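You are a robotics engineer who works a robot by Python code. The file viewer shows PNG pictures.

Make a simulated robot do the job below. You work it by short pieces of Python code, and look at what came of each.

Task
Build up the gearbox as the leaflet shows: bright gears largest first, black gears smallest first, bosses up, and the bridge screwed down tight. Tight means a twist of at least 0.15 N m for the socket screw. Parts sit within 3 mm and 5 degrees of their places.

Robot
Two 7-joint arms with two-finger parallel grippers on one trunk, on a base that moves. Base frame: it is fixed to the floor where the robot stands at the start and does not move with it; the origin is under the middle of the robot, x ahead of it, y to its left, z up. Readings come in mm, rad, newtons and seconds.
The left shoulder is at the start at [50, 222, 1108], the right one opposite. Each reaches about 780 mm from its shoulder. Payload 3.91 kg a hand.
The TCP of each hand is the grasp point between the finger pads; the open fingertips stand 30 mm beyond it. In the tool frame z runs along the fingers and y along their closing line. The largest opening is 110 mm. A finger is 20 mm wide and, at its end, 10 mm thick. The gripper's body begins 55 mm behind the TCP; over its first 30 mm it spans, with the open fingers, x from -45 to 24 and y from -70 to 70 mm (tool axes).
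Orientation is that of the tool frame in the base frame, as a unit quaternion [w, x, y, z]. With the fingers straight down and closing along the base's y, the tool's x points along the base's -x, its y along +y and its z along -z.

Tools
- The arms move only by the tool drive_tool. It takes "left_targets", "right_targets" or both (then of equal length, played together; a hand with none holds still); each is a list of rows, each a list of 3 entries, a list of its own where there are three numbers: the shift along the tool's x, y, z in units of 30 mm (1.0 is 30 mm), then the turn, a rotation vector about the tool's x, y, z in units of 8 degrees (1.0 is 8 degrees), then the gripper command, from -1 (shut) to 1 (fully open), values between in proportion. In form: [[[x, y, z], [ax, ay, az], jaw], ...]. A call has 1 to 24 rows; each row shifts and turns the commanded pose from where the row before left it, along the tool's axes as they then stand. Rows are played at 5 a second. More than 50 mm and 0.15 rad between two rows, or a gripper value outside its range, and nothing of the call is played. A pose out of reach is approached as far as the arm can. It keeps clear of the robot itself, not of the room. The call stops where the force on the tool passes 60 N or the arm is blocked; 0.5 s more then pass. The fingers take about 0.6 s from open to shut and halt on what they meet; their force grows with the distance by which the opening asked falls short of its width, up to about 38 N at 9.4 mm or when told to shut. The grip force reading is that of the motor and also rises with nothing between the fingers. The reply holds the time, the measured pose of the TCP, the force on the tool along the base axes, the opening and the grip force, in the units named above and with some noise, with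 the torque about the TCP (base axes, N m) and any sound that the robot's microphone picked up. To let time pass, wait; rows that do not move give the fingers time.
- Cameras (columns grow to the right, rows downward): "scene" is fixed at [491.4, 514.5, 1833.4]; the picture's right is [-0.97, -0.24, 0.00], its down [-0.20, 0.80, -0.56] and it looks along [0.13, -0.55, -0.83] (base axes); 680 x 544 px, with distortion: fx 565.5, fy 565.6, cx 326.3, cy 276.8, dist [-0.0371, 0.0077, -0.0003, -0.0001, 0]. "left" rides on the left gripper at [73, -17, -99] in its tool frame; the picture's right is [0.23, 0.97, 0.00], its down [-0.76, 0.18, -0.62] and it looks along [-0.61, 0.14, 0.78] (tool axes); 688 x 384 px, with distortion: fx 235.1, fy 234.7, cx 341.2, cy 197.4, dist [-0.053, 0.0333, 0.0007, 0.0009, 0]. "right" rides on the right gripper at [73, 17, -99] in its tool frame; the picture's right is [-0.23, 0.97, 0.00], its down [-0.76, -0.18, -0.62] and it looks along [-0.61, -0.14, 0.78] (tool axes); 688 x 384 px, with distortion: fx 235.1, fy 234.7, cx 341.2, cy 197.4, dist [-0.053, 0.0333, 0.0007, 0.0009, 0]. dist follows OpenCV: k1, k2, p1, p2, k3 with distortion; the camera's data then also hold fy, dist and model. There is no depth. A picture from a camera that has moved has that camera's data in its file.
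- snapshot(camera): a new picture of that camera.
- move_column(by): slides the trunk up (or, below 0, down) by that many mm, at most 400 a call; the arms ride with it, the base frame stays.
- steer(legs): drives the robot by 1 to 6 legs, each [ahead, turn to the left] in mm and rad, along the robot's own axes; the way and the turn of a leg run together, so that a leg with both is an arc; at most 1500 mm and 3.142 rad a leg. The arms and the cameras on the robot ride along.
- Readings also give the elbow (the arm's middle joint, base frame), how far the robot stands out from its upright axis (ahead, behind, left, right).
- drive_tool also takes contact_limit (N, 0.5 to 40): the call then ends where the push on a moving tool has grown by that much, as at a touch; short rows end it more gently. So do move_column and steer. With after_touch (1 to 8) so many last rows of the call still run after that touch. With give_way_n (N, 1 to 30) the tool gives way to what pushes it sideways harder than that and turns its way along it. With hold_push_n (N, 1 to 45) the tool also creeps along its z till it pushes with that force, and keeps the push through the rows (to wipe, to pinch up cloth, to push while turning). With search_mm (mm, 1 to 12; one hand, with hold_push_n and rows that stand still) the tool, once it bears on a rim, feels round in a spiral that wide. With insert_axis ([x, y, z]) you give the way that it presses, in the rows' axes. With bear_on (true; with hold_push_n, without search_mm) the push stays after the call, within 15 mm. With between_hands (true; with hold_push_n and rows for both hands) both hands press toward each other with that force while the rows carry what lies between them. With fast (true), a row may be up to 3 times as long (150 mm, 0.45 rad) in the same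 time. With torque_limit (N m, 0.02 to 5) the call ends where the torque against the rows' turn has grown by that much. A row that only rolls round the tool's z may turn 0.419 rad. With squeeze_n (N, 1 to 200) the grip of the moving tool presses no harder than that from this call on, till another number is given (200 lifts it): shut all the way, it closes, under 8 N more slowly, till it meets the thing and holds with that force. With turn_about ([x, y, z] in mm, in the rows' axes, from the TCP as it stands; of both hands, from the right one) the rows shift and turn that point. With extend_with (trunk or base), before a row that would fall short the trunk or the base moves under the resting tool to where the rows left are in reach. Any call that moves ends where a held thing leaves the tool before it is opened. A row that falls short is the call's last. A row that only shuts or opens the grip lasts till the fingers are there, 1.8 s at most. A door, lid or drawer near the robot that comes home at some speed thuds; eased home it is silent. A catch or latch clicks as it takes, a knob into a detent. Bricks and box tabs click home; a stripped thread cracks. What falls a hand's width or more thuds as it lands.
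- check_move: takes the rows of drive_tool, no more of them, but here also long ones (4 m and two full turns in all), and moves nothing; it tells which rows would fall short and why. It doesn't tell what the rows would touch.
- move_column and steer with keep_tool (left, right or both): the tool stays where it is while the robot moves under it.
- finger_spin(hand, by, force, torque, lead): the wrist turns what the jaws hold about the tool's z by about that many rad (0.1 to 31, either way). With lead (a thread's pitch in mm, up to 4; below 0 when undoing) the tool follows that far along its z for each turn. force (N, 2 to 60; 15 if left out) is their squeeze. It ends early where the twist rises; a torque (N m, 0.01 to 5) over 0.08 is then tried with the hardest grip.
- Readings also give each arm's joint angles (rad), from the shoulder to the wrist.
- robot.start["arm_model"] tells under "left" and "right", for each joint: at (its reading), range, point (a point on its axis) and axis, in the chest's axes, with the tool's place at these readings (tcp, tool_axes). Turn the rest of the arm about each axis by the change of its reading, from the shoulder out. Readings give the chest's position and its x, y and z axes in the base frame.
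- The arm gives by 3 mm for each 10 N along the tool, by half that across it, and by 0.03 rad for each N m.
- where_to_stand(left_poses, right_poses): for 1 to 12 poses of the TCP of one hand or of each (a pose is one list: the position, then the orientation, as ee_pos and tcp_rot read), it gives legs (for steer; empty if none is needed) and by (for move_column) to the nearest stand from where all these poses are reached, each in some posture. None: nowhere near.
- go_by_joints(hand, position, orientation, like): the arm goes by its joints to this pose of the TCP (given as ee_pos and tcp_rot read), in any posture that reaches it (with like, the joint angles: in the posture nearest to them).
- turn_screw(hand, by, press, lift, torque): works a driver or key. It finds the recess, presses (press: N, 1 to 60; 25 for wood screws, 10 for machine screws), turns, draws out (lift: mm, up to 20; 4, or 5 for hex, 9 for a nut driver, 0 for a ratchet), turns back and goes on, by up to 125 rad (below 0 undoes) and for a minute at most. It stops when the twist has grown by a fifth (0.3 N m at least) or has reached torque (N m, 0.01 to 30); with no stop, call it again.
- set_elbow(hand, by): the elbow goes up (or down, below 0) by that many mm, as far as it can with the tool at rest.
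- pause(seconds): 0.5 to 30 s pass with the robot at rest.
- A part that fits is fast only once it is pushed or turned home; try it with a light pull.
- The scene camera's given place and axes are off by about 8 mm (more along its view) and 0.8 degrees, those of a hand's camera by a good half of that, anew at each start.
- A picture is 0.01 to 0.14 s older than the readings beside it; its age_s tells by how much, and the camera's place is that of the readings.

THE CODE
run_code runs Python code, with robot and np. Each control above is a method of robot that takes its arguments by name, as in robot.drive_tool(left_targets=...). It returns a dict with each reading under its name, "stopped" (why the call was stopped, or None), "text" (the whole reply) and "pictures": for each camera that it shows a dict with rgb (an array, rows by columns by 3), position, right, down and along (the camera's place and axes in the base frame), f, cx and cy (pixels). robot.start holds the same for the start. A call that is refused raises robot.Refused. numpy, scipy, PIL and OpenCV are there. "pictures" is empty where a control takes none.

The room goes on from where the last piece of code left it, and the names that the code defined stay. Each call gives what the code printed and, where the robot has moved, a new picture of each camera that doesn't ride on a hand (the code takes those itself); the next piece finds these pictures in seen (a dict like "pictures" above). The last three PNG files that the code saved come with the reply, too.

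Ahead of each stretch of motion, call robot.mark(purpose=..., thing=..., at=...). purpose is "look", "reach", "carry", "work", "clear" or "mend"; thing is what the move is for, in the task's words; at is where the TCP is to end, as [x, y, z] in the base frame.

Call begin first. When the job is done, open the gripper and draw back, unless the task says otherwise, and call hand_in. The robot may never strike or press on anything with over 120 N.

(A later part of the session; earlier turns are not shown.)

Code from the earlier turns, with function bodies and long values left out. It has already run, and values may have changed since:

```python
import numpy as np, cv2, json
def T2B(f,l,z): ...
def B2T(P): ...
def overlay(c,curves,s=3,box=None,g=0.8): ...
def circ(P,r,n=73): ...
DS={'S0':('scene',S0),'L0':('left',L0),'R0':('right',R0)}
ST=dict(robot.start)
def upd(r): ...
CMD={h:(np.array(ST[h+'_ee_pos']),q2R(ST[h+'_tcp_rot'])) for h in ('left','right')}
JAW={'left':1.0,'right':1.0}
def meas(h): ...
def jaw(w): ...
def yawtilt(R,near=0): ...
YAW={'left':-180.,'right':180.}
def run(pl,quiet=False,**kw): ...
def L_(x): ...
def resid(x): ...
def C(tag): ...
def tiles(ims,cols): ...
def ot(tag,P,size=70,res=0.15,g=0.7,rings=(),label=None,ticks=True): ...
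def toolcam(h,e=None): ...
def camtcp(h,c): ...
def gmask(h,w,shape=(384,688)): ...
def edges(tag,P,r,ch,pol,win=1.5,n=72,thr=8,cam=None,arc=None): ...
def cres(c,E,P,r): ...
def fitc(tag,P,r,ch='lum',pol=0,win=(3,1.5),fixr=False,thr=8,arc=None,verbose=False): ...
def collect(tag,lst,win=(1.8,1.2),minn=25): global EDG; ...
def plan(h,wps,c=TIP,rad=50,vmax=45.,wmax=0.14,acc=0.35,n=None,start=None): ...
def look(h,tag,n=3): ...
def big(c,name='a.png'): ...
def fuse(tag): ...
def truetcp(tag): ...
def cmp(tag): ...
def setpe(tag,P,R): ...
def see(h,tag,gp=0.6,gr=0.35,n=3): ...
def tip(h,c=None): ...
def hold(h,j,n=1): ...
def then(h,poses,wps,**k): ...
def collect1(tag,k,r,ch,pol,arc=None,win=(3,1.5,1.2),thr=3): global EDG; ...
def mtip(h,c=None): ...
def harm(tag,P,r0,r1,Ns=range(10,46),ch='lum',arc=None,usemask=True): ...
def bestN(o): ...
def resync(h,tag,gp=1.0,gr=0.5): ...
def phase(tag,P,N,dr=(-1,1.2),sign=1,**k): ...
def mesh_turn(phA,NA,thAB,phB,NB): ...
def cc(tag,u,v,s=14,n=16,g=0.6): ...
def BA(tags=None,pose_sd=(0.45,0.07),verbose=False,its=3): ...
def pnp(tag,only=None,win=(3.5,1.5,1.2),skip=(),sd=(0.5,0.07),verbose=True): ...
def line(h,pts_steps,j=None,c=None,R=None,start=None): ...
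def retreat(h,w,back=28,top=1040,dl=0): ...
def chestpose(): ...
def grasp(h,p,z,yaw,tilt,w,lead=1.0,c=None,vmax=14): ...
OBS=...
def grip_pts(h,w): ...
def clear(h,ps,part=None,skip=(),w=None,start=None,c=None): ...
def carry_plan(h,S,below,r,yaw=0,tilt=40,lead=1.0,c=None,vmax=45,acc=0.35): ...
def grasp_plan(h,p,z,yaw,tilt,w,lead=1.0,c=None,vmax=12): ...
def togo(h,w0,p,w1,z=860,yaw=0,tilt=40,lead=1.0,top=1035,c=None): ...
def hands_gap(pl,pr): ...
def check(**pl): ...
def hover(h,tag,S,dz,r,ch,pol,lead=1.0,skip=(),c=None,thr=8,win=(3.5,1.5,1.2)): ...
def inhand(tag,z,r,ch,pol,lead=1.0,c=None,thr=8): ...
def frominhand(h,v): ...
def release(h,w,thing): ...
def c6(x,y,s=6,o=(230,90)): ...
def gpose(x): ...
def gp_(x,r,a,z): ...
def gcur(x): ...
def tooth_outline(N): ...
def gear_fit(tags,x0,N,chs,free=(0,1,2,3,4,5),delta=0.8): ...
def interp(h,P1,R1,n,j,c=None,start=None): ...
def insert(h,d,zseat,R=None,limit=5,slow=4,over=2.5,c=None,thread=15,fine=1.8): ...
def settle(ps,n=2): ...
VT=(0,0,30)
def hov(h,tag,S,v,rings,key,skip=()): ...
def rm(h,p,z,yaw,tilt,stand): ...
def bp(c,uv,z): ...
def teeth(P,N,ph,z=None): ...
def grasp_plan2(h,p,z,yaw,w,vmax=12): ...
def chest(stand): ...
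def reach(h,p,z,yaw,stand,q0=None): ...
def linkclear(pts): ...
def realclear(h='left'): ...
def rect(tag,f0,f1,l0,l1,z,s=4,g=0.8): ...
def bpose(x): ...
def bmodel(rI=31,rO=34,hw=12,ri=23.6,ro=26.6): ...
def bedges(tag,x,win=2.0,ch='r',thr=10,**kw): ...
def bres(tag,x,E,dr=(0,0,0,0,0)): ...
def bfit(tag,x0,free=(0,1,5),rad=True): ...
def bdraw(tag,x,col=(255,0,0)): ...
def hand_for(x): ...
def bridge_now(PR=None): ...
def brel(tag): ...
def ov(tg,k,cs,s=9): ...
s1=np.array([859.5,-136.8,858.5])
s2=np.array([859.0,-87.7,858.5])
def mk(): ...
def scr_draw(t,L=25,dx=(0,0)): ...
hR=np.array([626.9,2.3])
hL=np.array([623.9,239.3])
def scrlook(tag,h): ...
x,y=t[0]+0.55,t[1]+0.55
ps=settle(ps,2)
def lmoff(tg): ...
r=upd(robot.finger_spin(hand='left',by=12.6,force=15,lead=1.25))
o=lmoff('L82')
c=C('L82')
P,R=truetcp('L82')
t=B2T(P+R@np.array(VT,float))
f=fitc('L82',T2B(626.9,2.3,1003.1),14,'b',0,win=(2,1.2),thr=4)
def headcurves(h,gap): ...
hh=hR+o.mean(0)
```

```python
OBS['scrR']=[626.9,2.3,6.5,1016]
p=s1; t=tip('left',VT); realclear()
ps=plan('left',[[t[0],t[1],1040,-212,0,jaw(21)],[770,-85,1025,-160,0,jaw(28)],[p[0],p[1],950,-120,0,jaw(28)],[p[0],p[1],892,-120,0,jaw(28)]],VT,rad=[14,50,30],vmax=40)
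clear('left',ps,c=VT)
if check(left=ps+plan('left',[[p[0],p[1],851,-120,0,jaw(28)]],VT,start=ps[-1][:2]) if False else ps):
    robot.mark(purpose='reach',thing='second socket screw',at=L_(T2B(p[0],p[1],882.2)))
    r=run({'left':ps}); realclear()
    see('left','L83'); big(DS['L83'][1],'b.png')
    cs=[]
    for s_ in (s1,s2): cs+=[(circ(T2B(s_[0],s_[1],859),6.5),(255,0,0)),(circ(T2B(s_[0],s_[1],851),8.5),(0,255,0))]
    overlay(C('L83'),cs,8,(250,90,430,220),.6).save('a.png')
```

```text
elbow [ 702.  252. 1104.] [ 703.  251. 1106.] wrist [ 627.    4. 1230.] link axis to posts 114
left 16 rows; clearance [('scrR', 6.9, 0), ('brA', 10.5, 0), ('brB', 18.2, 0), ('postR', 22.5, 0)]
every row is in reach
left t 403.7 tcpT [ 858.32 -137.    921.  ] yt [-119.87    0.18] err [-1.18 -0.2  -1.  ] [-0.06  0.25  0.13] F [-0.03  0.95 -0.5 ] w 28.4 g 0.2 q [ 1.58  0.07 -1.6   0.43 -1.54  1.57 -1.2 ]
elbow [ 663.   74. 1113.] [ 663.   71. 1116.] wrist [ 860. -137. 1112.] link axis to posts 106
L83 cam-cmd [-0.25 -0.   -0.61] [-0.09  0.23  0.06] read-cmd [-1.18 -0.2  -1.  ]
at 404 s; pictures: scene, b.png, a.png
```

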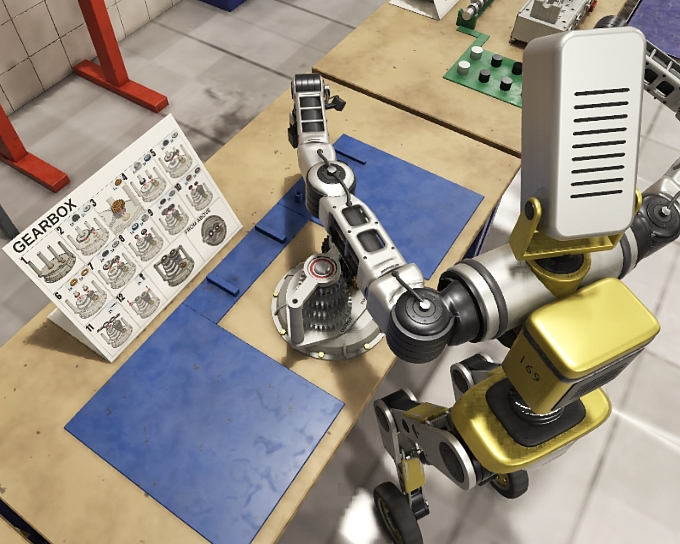

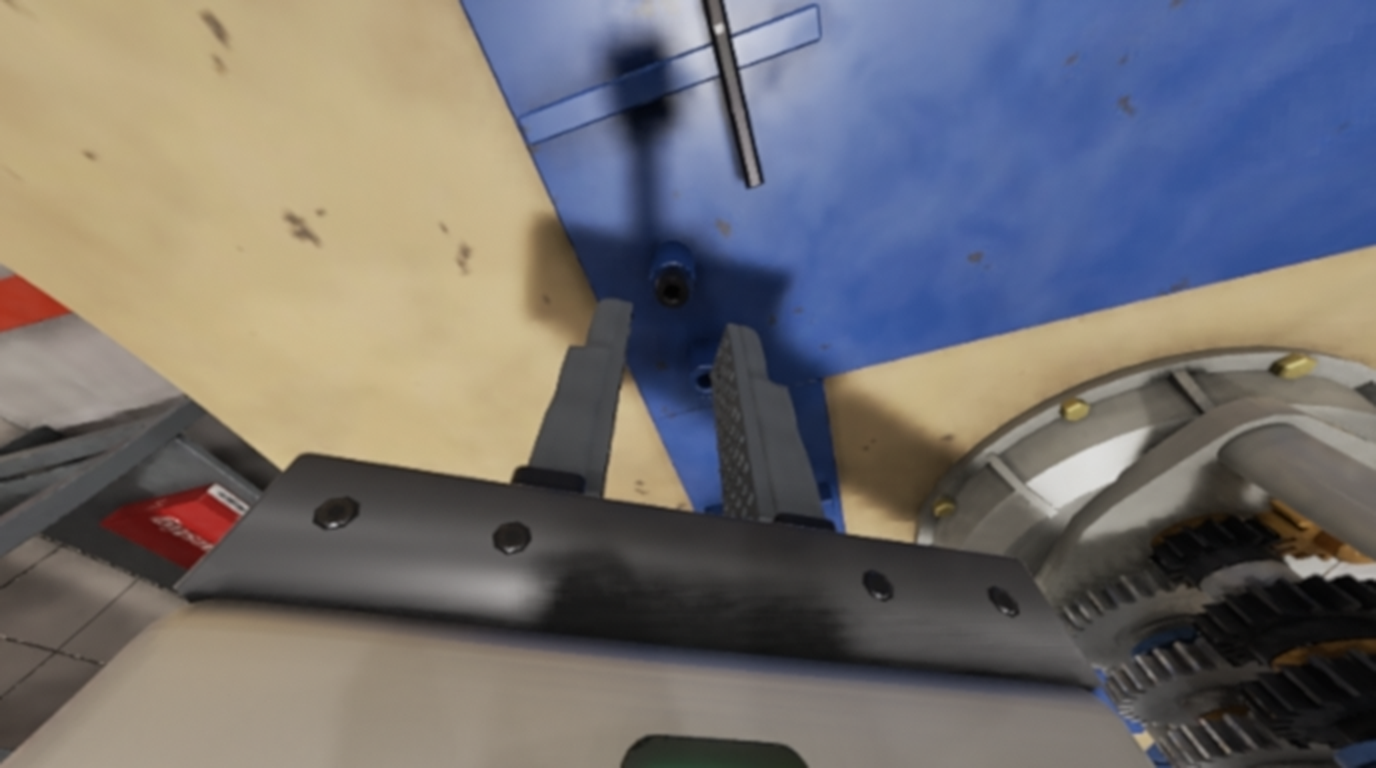

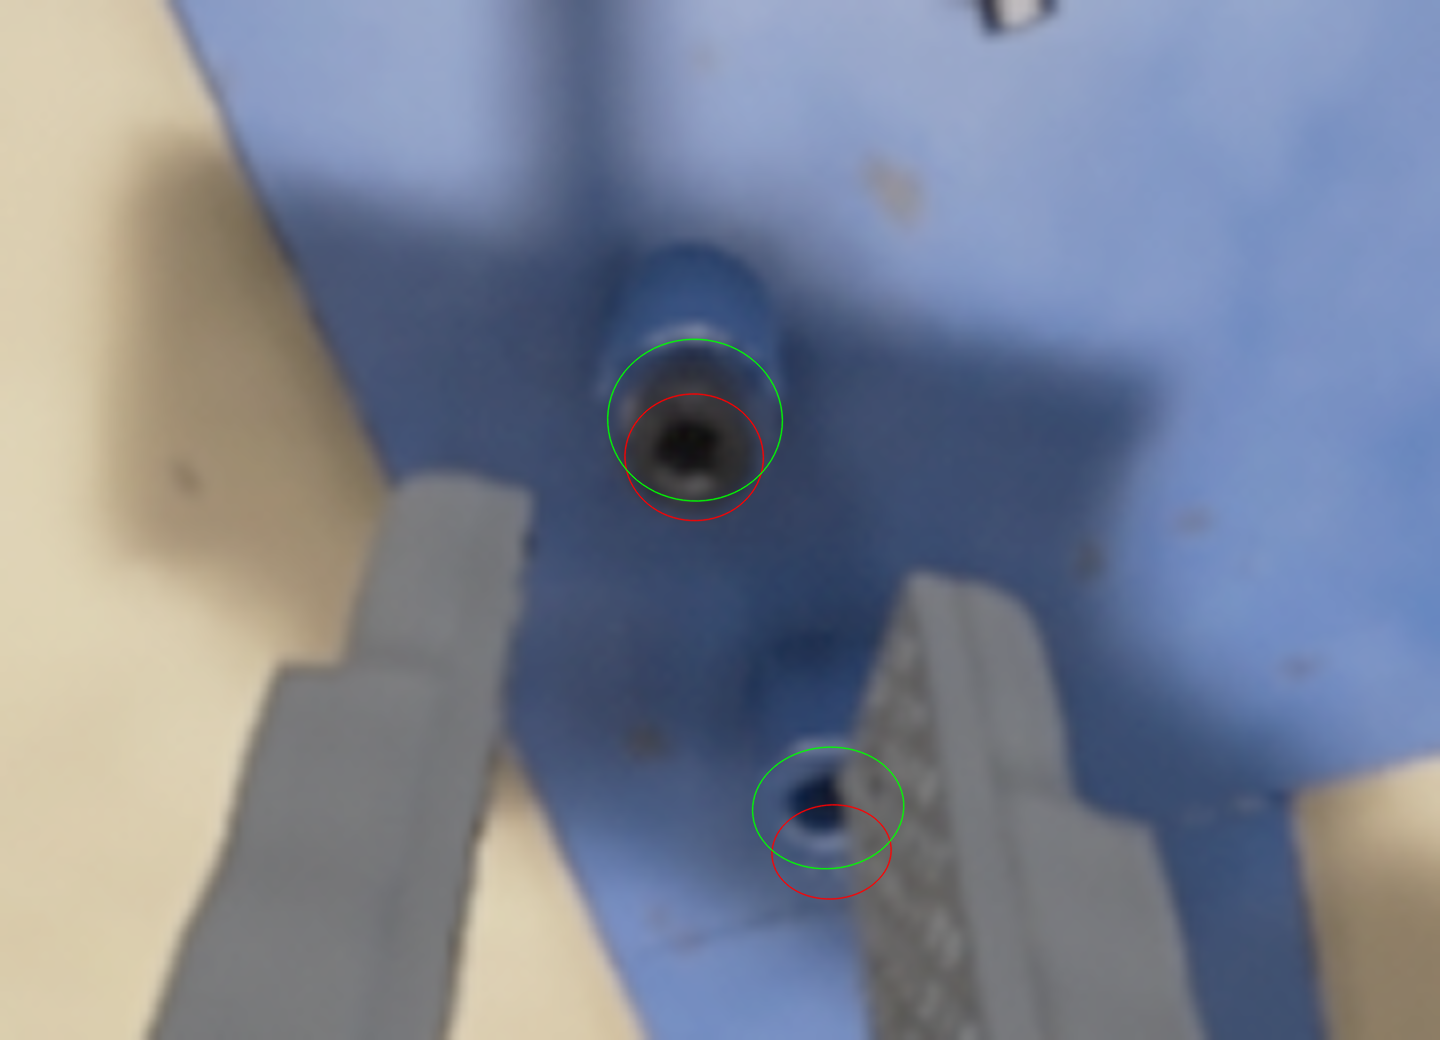

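```python
ps=settle(plan('left',[[859.4,-137.8,852.3,-120,0,jaw(28)]],VT,vmax=11),1)
r=run({'left':ps}); realclear()
see('left','L84'); t=tip('left',VT); print(t, mtip('left',VT))
cs=[(circ(T2B(t[0],t[1],859),6.5),(255,0,0)),(circ(T2B(t[0],t[1],851),8.5),(0,255,0)),(circ(T2B(t[0],t[1],859),3.6),(255,255,0)),(circ(T2B(t[0],t[1],824),8.5),(0,255,255))]
tiles([overlay(C('L84'),[],10,(300,115,380,210),.5),overlay(C('L84'),cs,10,(300,115,380,210),.5)],2).save('a.png')
```

```text
left t 405.1 tcpT [ 858.85 -137.87  882.7 ] yt [-120.01    0.14] err [-0.55 -0.07  0.4 ] [ 0.03  0.32 -0.01] F [-0.32 -0.01 -0.9 ] w 28.4 g 0.1 q [ 1.51  0.04 -1.61  0.37 -1.55  1.5  -1.24]
elbow [ 658.   66. 1092.] [ 659.   68. 1090.] wrist [ 862. -137. 1072.] link axis to posts 87
L84 cam-cmd [ 1.3   0.34 -1.3 ] [-0.08  0.26 -0.  ] read-cmd [-0.55 -0.07  0.4 ]
[ 859.57 -137.72  852.03] [ 858.68 -137.86  852.7 ]
at 405 s; pictures: scene, a.png
```

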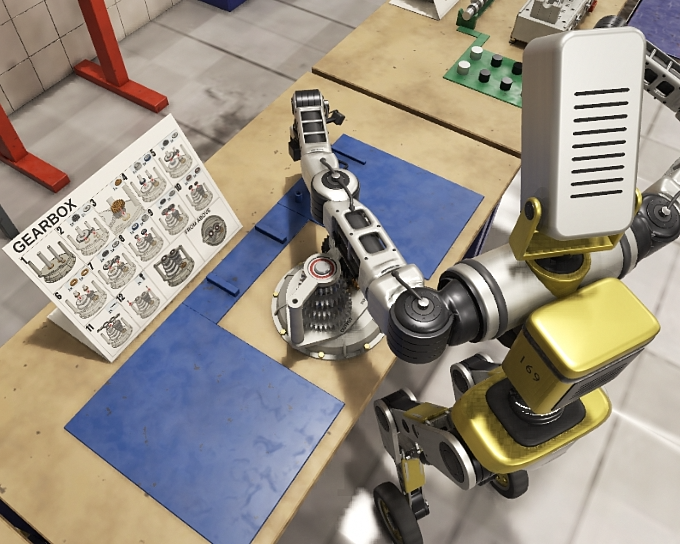

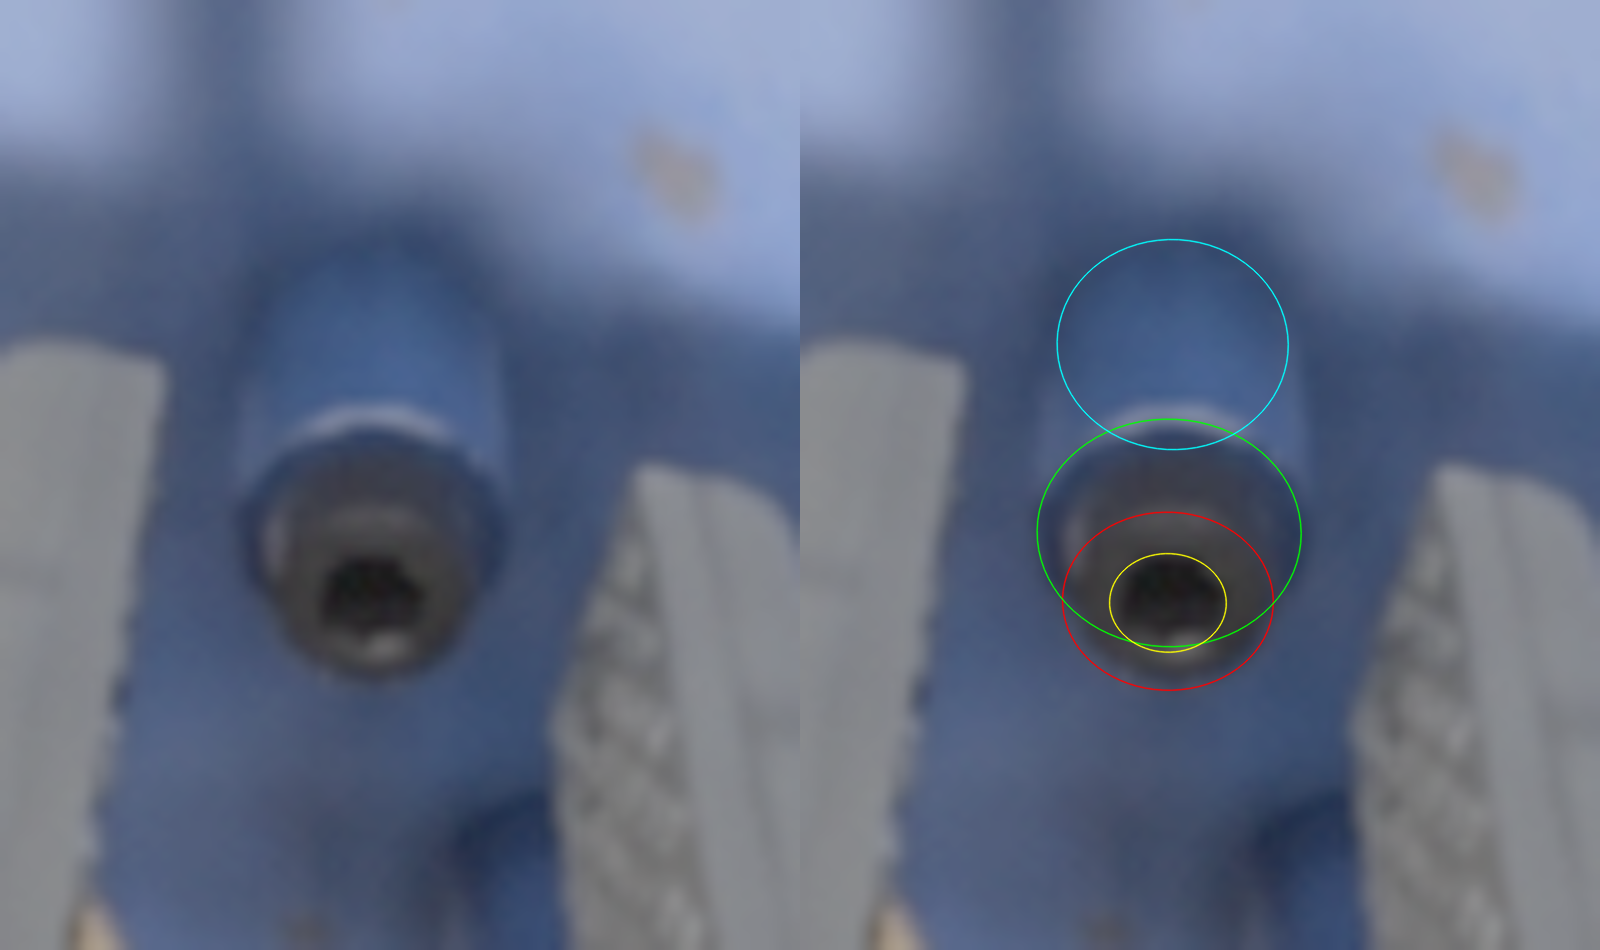

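```python
r=run({'left':hold('left',-1.,2)})
if 11<ST['left_gripper_width']<13.5:
    robot.mark(purpose='carry',thing='second socket screw',at=L_(T2B(hL[0],hL[1],1043)))
    t=tip('left',VT)
    ps=plan('left',[[t[0],t[1],t[2]+34,-120,0,-1]],VT,vmax=7,acc=0.3)
    r=run({'left':ps})
    if not r['stopped']:
        see('left','L85'); t=tip('left',VT)
        tiles([overlay(C('L85'),[],10,(300,110,380,200),.5),overlay(C('L85'),scr_draw(t,22),10,(300,110,380,200),.5)],2).save('a.png')
        ps=settle(plan('left',[[t[0]-5,t[1]+6,915,-115,0,-1],[760,60,1030,-75,0,-1],[680,175,1052,-45,0,-1],[hL[0],hL[1],1052,-30,0,-1],[hL[0],hL[1],1035,-30,0,-1]],VT,rad=[20,60,30,13],vmax=30,acc=0.25),2)
        clear('left',ps,part=(4,-25),w=12,c=VT); print(check(left=ps))
```

```text
left t 405.9 tcpT [ 858.95 -138.15  882.2 ] yt [-120.01    0.14] err [-0.67 -0.43  0.17] [ 0.03  0.22 -0.01] F [0.12 0.26 1.  ] w 10.5 g 38.4 q [ 1.51  0.04 -1.61  0.37 -1.55  1.5  -1.24]
at 406 s; pictures: scene
```

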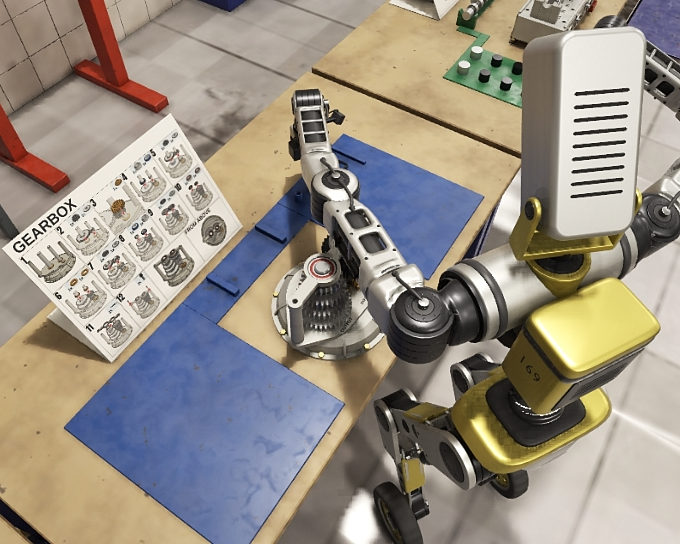

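```python
see('left','L85'); t=tip('left',VT)
tiles([overlay(C('L77'),[],10,(300,115,380,210),.5),overlay(C('L85'),[],10,(300,115,380,210),.5)],2).save('a.png')
```

```text
L85 cam-cmd [-1.03  0.68 -0.13] [ 0.01  0.17 -0.04] read-cmd [-0.67 -0.43  0.17]
at 406 s; pictures: a.png
```

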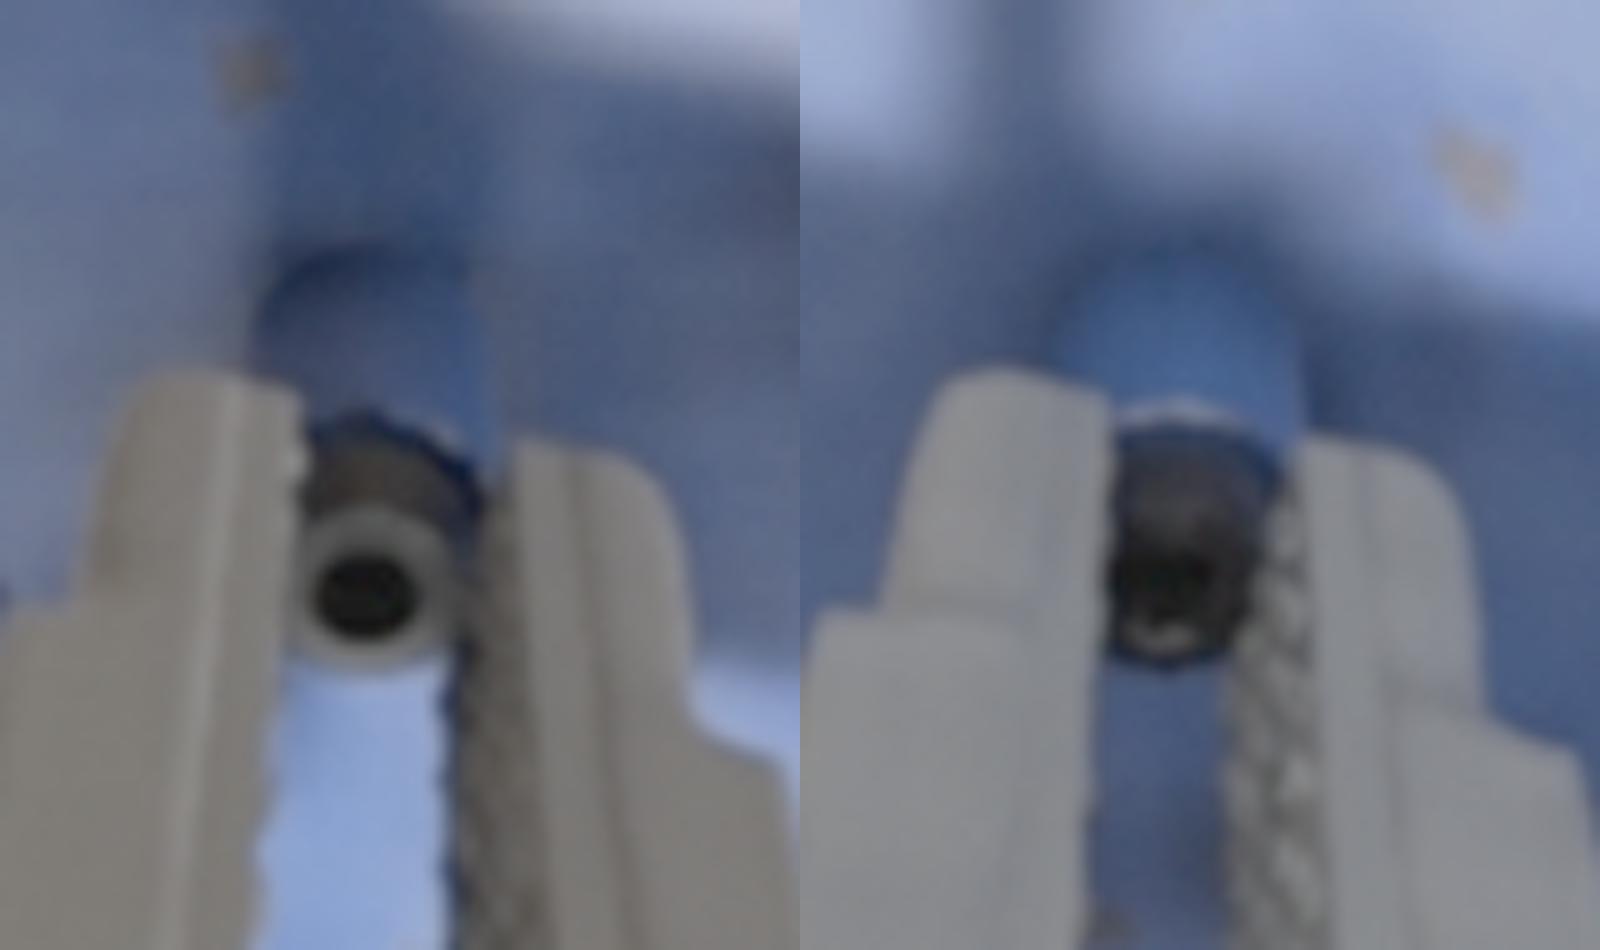

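```python
robot.mark(purpose='carry',thing='second socket screw',at=L_(T2B(hL[0],hL[1],1043)))
t=tip('left',VT)
ps=plan('left',[[t[0],t[1],t[2]+34,-120,0,-1]],VT,vmax=7,acc=0.3)
r=run({'left':ps})
if not r['stopped']:
    see('left','L86'); t=tip('left',VT)
    tiles([overlay(C('L86'),[],10,(300,110,380,200),.5),overlay(C('L86'),scr_draw(t,22),10,(300,110,380,200),.5)],2).save('a.png')
    ps=settle(plan('left',[[t[0]-5,t[1]+6,915,-115,0,-1],[760,60,1030,-75,0,-1],[680,175,1052,-45,0,-1],[hL[0],hL[1],1052,-30,0,-1],[hL[0],hL[1],1035,-30,0,-1]],VT,rad=[20,60,30,13],vmax=30,acc=0.25),2)
    clear('left',ps,part=(4,-25),w=12,c=VT); print(check(left=ps))
```

```text
left t 407.9 tcpT [ 858.07 -138.37  916.5 ] yt [-120.01   -0.22] err [-0.95 -0.72  0.46] [ 0.15 -0.18 -0.01] F [-0.1   0.28  0.3 ] w 10.5 g 37.7 q [ 1.57  0.06 -1.61  0.43 -1.54  1.55 -1.2 ]
L86 cam-cmd [ 0.13 -0.76  0.55] [ 0.08 -0.24 -0.02] read-cmd [-0.95 -0.72  0.46]
left 23 rows; clearance [('part-brD', 6.8, 20), ('part-postL', 18.8, 20), ('part-brC', 22.6, 15), ('part-redL', 25.6, 16)]
left hand would fall short: row 19, 20 (row 19: joint 6 at its end (1 is at the shoulder); short by 18.0 mm and 0.052 rad; another posture of the arm reaches the last pose; with extend_with the robot looks for a place from which the rows are in reach)
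False
at 408 s; pictures: scene, a.png
```

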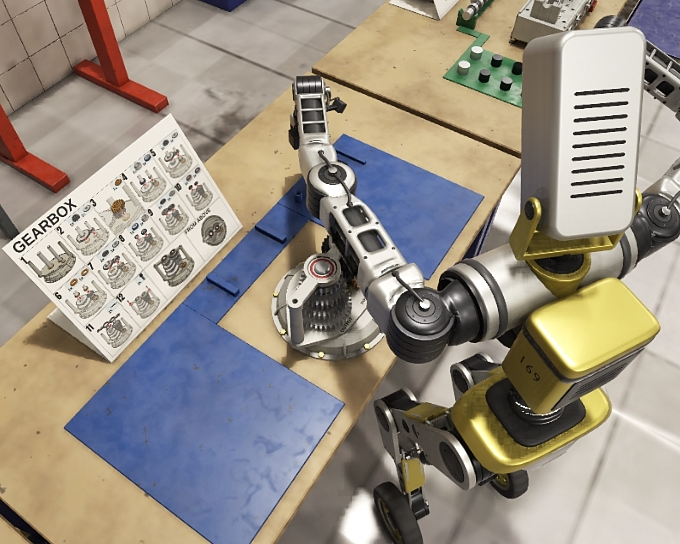

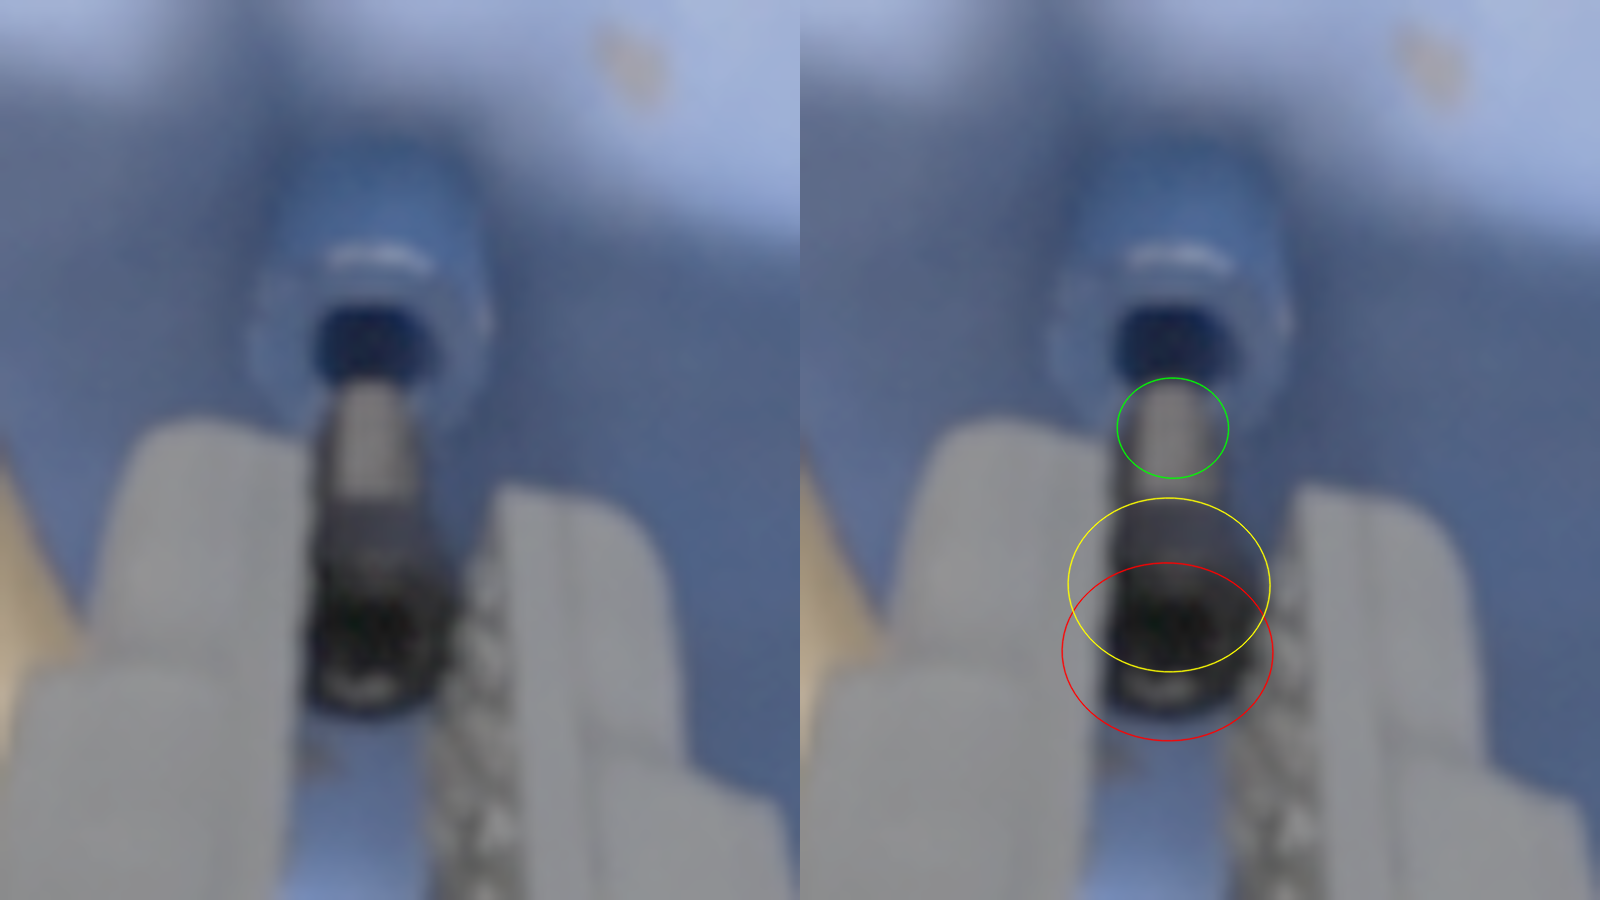

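```python
bc=B2T(np.r_[ST['robot x, y, heading'][:2],0])[:2]; a=np.radians(-28); Rm=np.array([[np.cos(a),-np.sin(a)],[np.sin(a),np.cos(a)]])
pre=bc+Rm@(hL-bc); print(bc,pre)
for n,p_,z,y in (('postL',hL,1035,-30),('postL',hL,1004,-30),('postR',hR,1004,-30),('postR',hR,1040,-30)):
    q,e,m,pts=reach('left',p_,z,y,(249.3,56.3,1107.5,-2)); print(n,np.round(q,2),round(m,2))
t=tip('left',VT)
ps=plan('left',[[t[0]-5,t[1]+4,915,-115,0,-1],[750,-45,1045,-80,0,-1],[pre[0],pre[1],1052,-58,0,-1]],VT,rad=[20,50],vmax=28,acc=0.25)
clear('left',ps,part=(4,-25),w=12,c=VT)
if check(left=ps):
    r=run({'left':ps})
    if not r['stopped']:
        r=upd(robot.steer(legs=[[0,float(np.radians(28))]]))
        for h in ('left','right'): CMD[h]=meas(h); YAW[h]=yawtilt(CMD[h][1],YAW[h]+28)[0]
        print(tip('left',VT),tip('right',VT),YAW,ST['left_gripper_width'],ST['left_grip_force'],r.get('heard'))
        scrlook('L87',hL); o=lmoff('L87'); big(DS['L87'][1],'b.png')
```

```text
[248.08  56.67] [665.65  41.49]
postL [ 2.34  0.85 -1.98  1.99 -1.05  1.56  0.55] 0.45
postL [ 2.25  0.88 -1.96  2.04 -1.13  1.52  0.58] 0.47
postR [ 2.08  0.12 -1.76  1.6  -1.07  1.45  0.91] 0.52
postR [ 2.14  0.12 -1.73  1.54 -1.01  1.52  0.87] 0.49
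left 15 rows; clearance [('part-brB', 23.5, 13), ('part-redS', 26.0, 14), ('scrR', 35.2, 13), ('part-B4', 35.5, 12)]
every row is in reach
left t 411.2 tcpT [ 665.59   42.83 1080.4 ] yt [-57.91   0.02] err [-0.06  1.34 -1.6 ] [ 0.07 -0.15  0.09] F [ 0.08 -0.5   0.  ] w 10.5 g 38.1 q [ 1.97  0.89 -1.49  1.98 -1.18  1.82  0.66]
[ 622.08  240.39 1051.4 ] [ 619.97 -343.34 1008.7 ] {'left': np.float64(-29.798327074842405), 'right': np.float64(-17.08697296204349)} 10.5 38.1 None
L87 cam-cmd [ 0.68  0.16 -0.41] [-0.08  0.11 -0.05] read-cmd [0. 0. 0.]
tip [ 622.34  240.45 1051.24]
L87 seal offsets [[-0.44, 0.21], [-0.45, 0.33], [-0.39, 0.23], [-0.46, 0.25]] tip [ 622.34  240.45 1051.24]
at 413 s; pictures: scene, a.png, b.png
```

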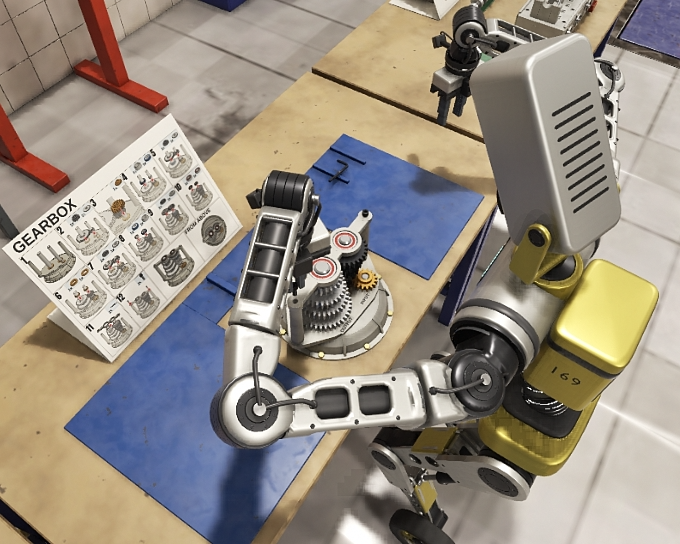

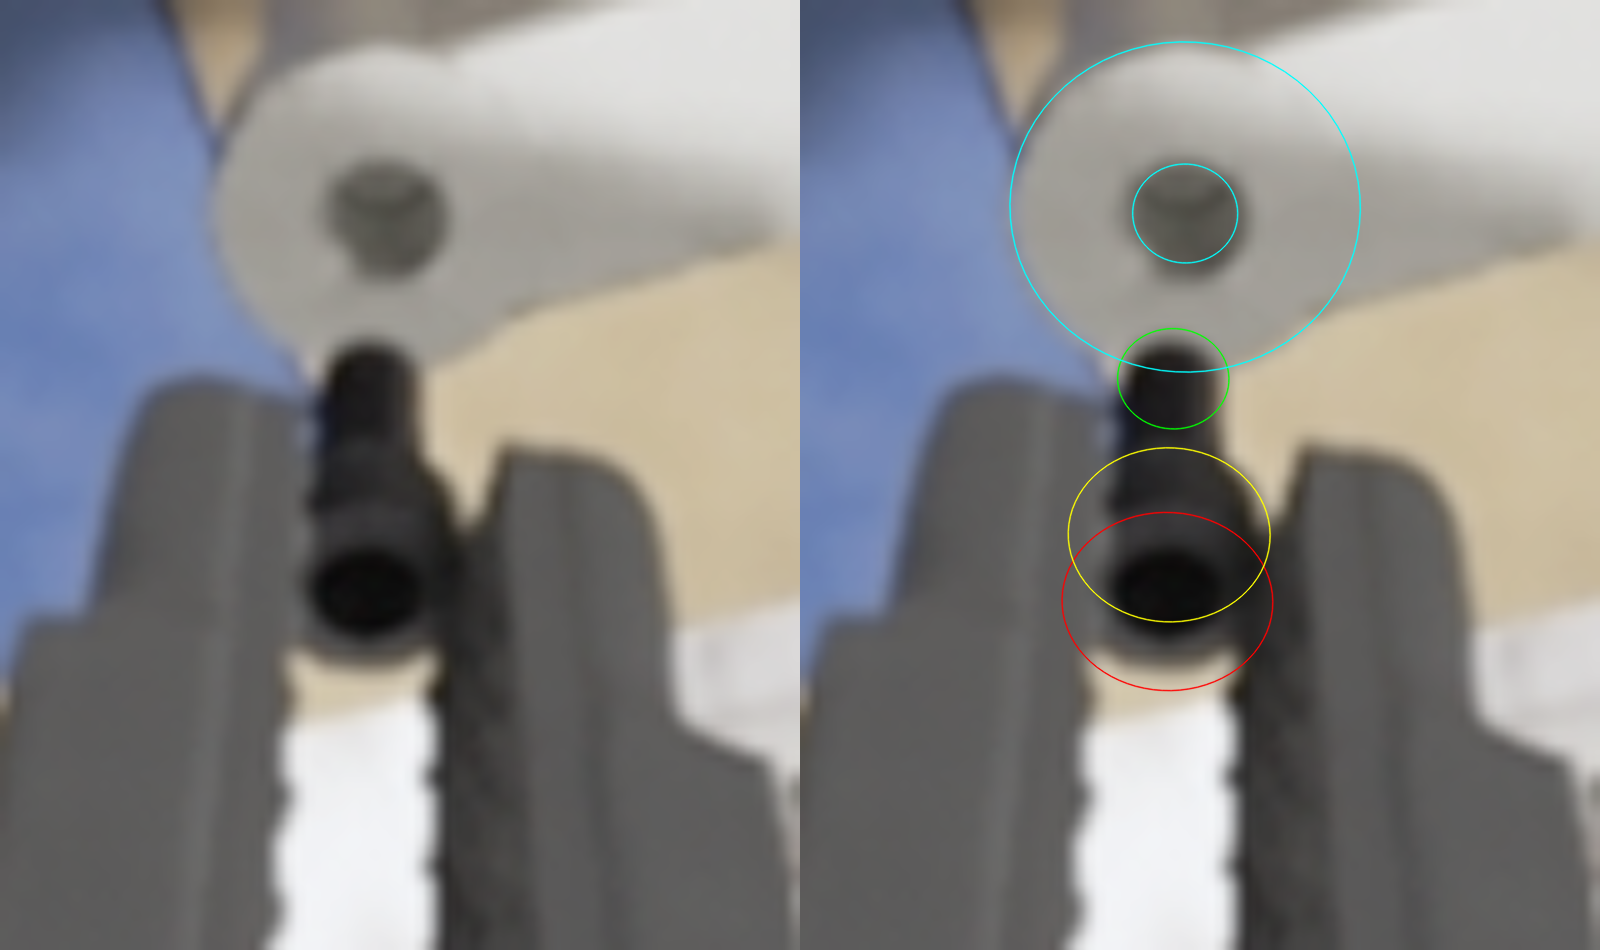

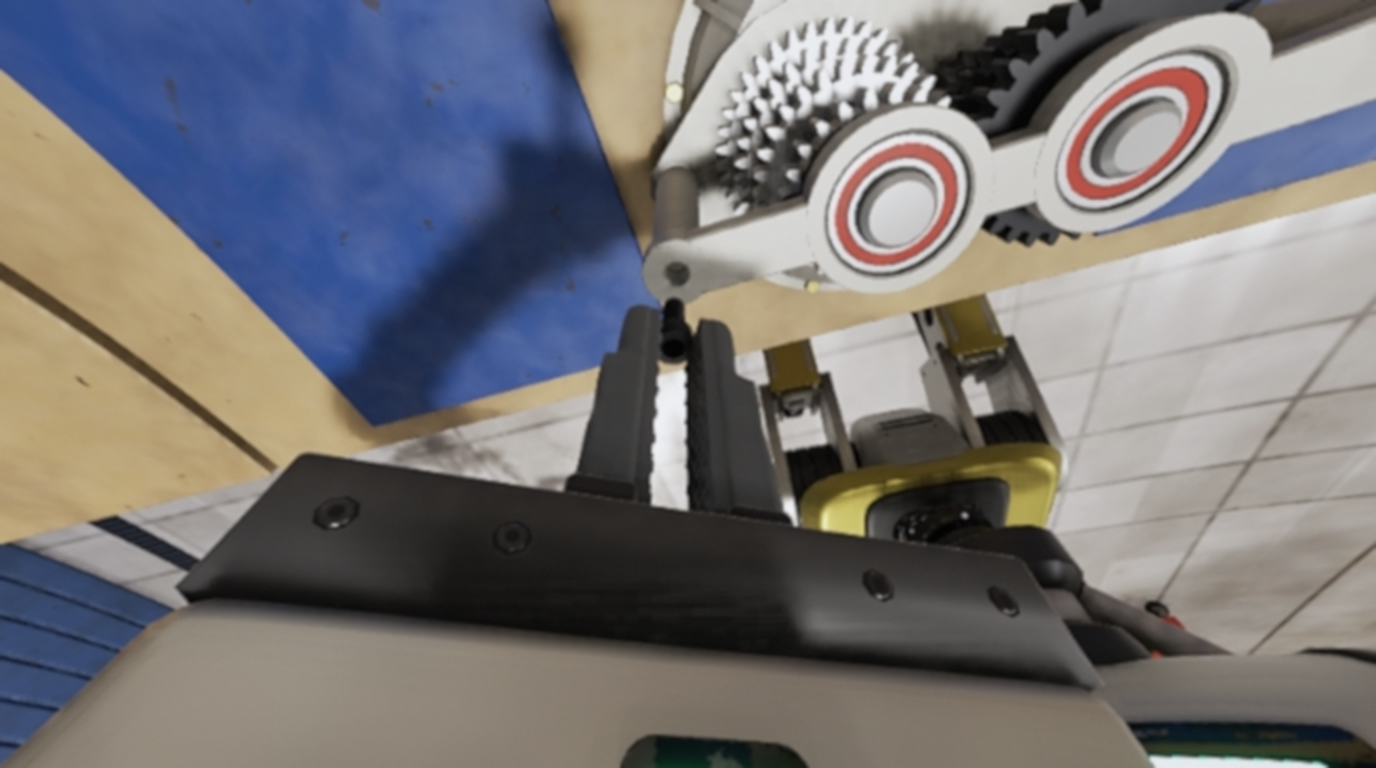

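```python
ps=settle(plan('left',[[623.4,239.25,1031,-30,0,-1]],VT,vmax=9),1)
r=run({'left':ps})
scrlook('L88',hL); o=lmoff('L88')
f=fitc('L88',T2B(hL[0],hL[1],1003.1),14,'b',0,win=(2,1.2),thr=4,arc=(-30,200)); print('boss',f and (B2T(f[0]),np.round(f[1:],2)))
```

```text
left t 414.6 tcpT [ 623.62  238.26 1061.8 ] yt [-29.8    0.06] err [ 0.22 -0.99  0.8 ] [ 0.1  -0.12  0.2 ] F [-0.27 -0.42 -0.4 ] w 10.5 g 38.1 q [ 1.93  0.91 -1.51  2.01 -1.22  1.78  0.67]
L88 cam-cmd [ 0.08 -0.61 -0.83] [ 0.01 -0.11  0.18] read-cmd [ 0.22 -0.99  0.8 ]
tip [ 623.54  238.62 1030.99]
L88 seal offsets [[-0.85, -0.87], [-0.87, -0.72], [-0.55, -0.57], [-0.56, -0.56]] tip [ 623.54  238.62 1030.99]
boss (array([ 623.96,  240.73, 1003.1 ]), array([13.03, 31.  ,  0.21]))
at 415 s; pictures: scene, a.png
```

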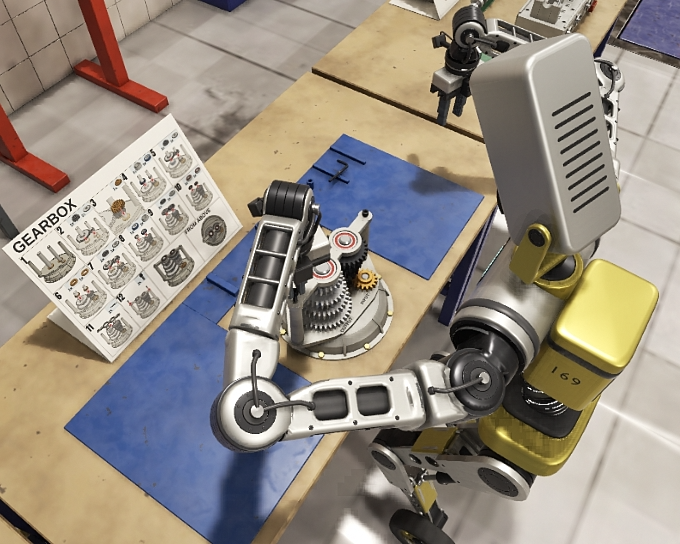

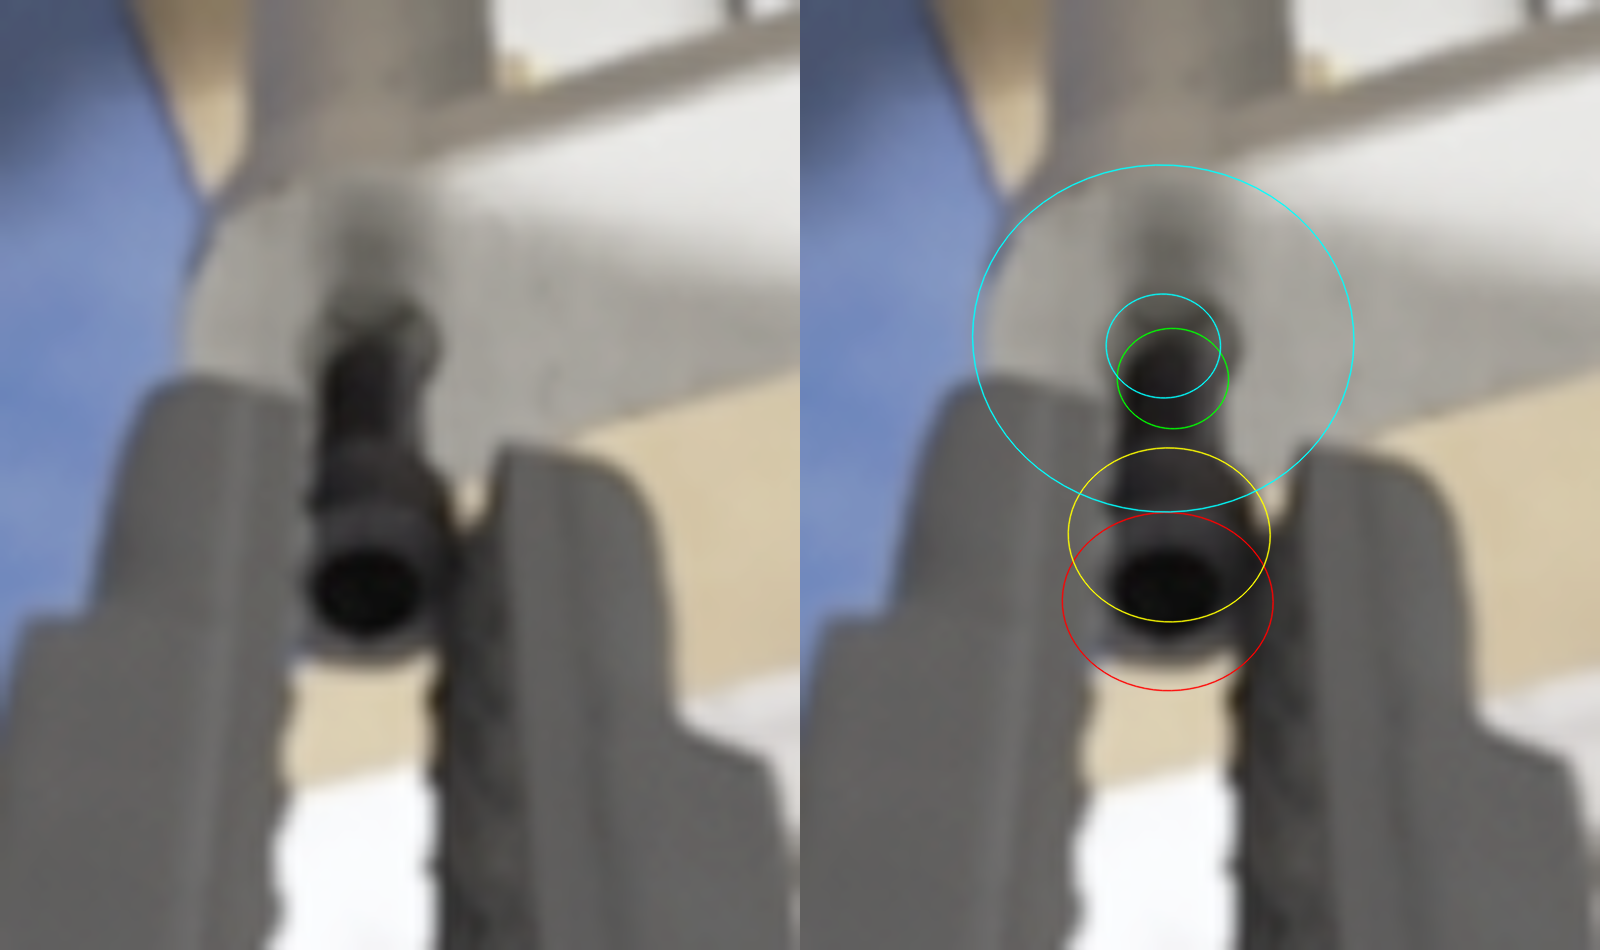

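```python
t=tip('left',VT); x,y=t[0]-0.1,t[1]-0.1
ps=line('left',[([x,y,1027],2.1),([x,y,1006],1.5)],c=VT); ps=settle(ps,2); print(len(ps))
r=run({'left':ps},contact_limit=5); print(mtip('left',VT),r.get('left_mean force'),r['left_torque'])
scrlook('L89',hL); o=lmoff('L89')
```

```text
18
STOPPED: stopped in row 14 (left hand): the force on the tool changed by as much as was asked; the commanded pose now lies on the row's line, as far along as the tool got
left t 417.9 tcpT [ 624.21  239.86 1042.9 ] yt [-29.8    0.16] err [0. 0. 0.] [0. 0. 0.] F [2.34 1.17 0.7 ] w 10.5 g 38.1 q [ 1.89  0.92 -1.52  2.04 -1.26  1.75  0.67]
[ 624.33  239.91 1012.9 ] None [0.0, -0.04, 0.02]
L89 cam-cmd [ 0.24  0.   -1.08] [ 0.11  0.03 -0.07] read-cmd [0. 0. 0.]
tip [ 624.43  239.92 1012.47]
L89 seal offsets [[-0.07, 0.48], [-0.04, 0.66], [0.05, 0.5], [0.01, 0.55]] tip [ 624.43  239.92 1012.47]
at 418 s; pictures: scene, a.png
```

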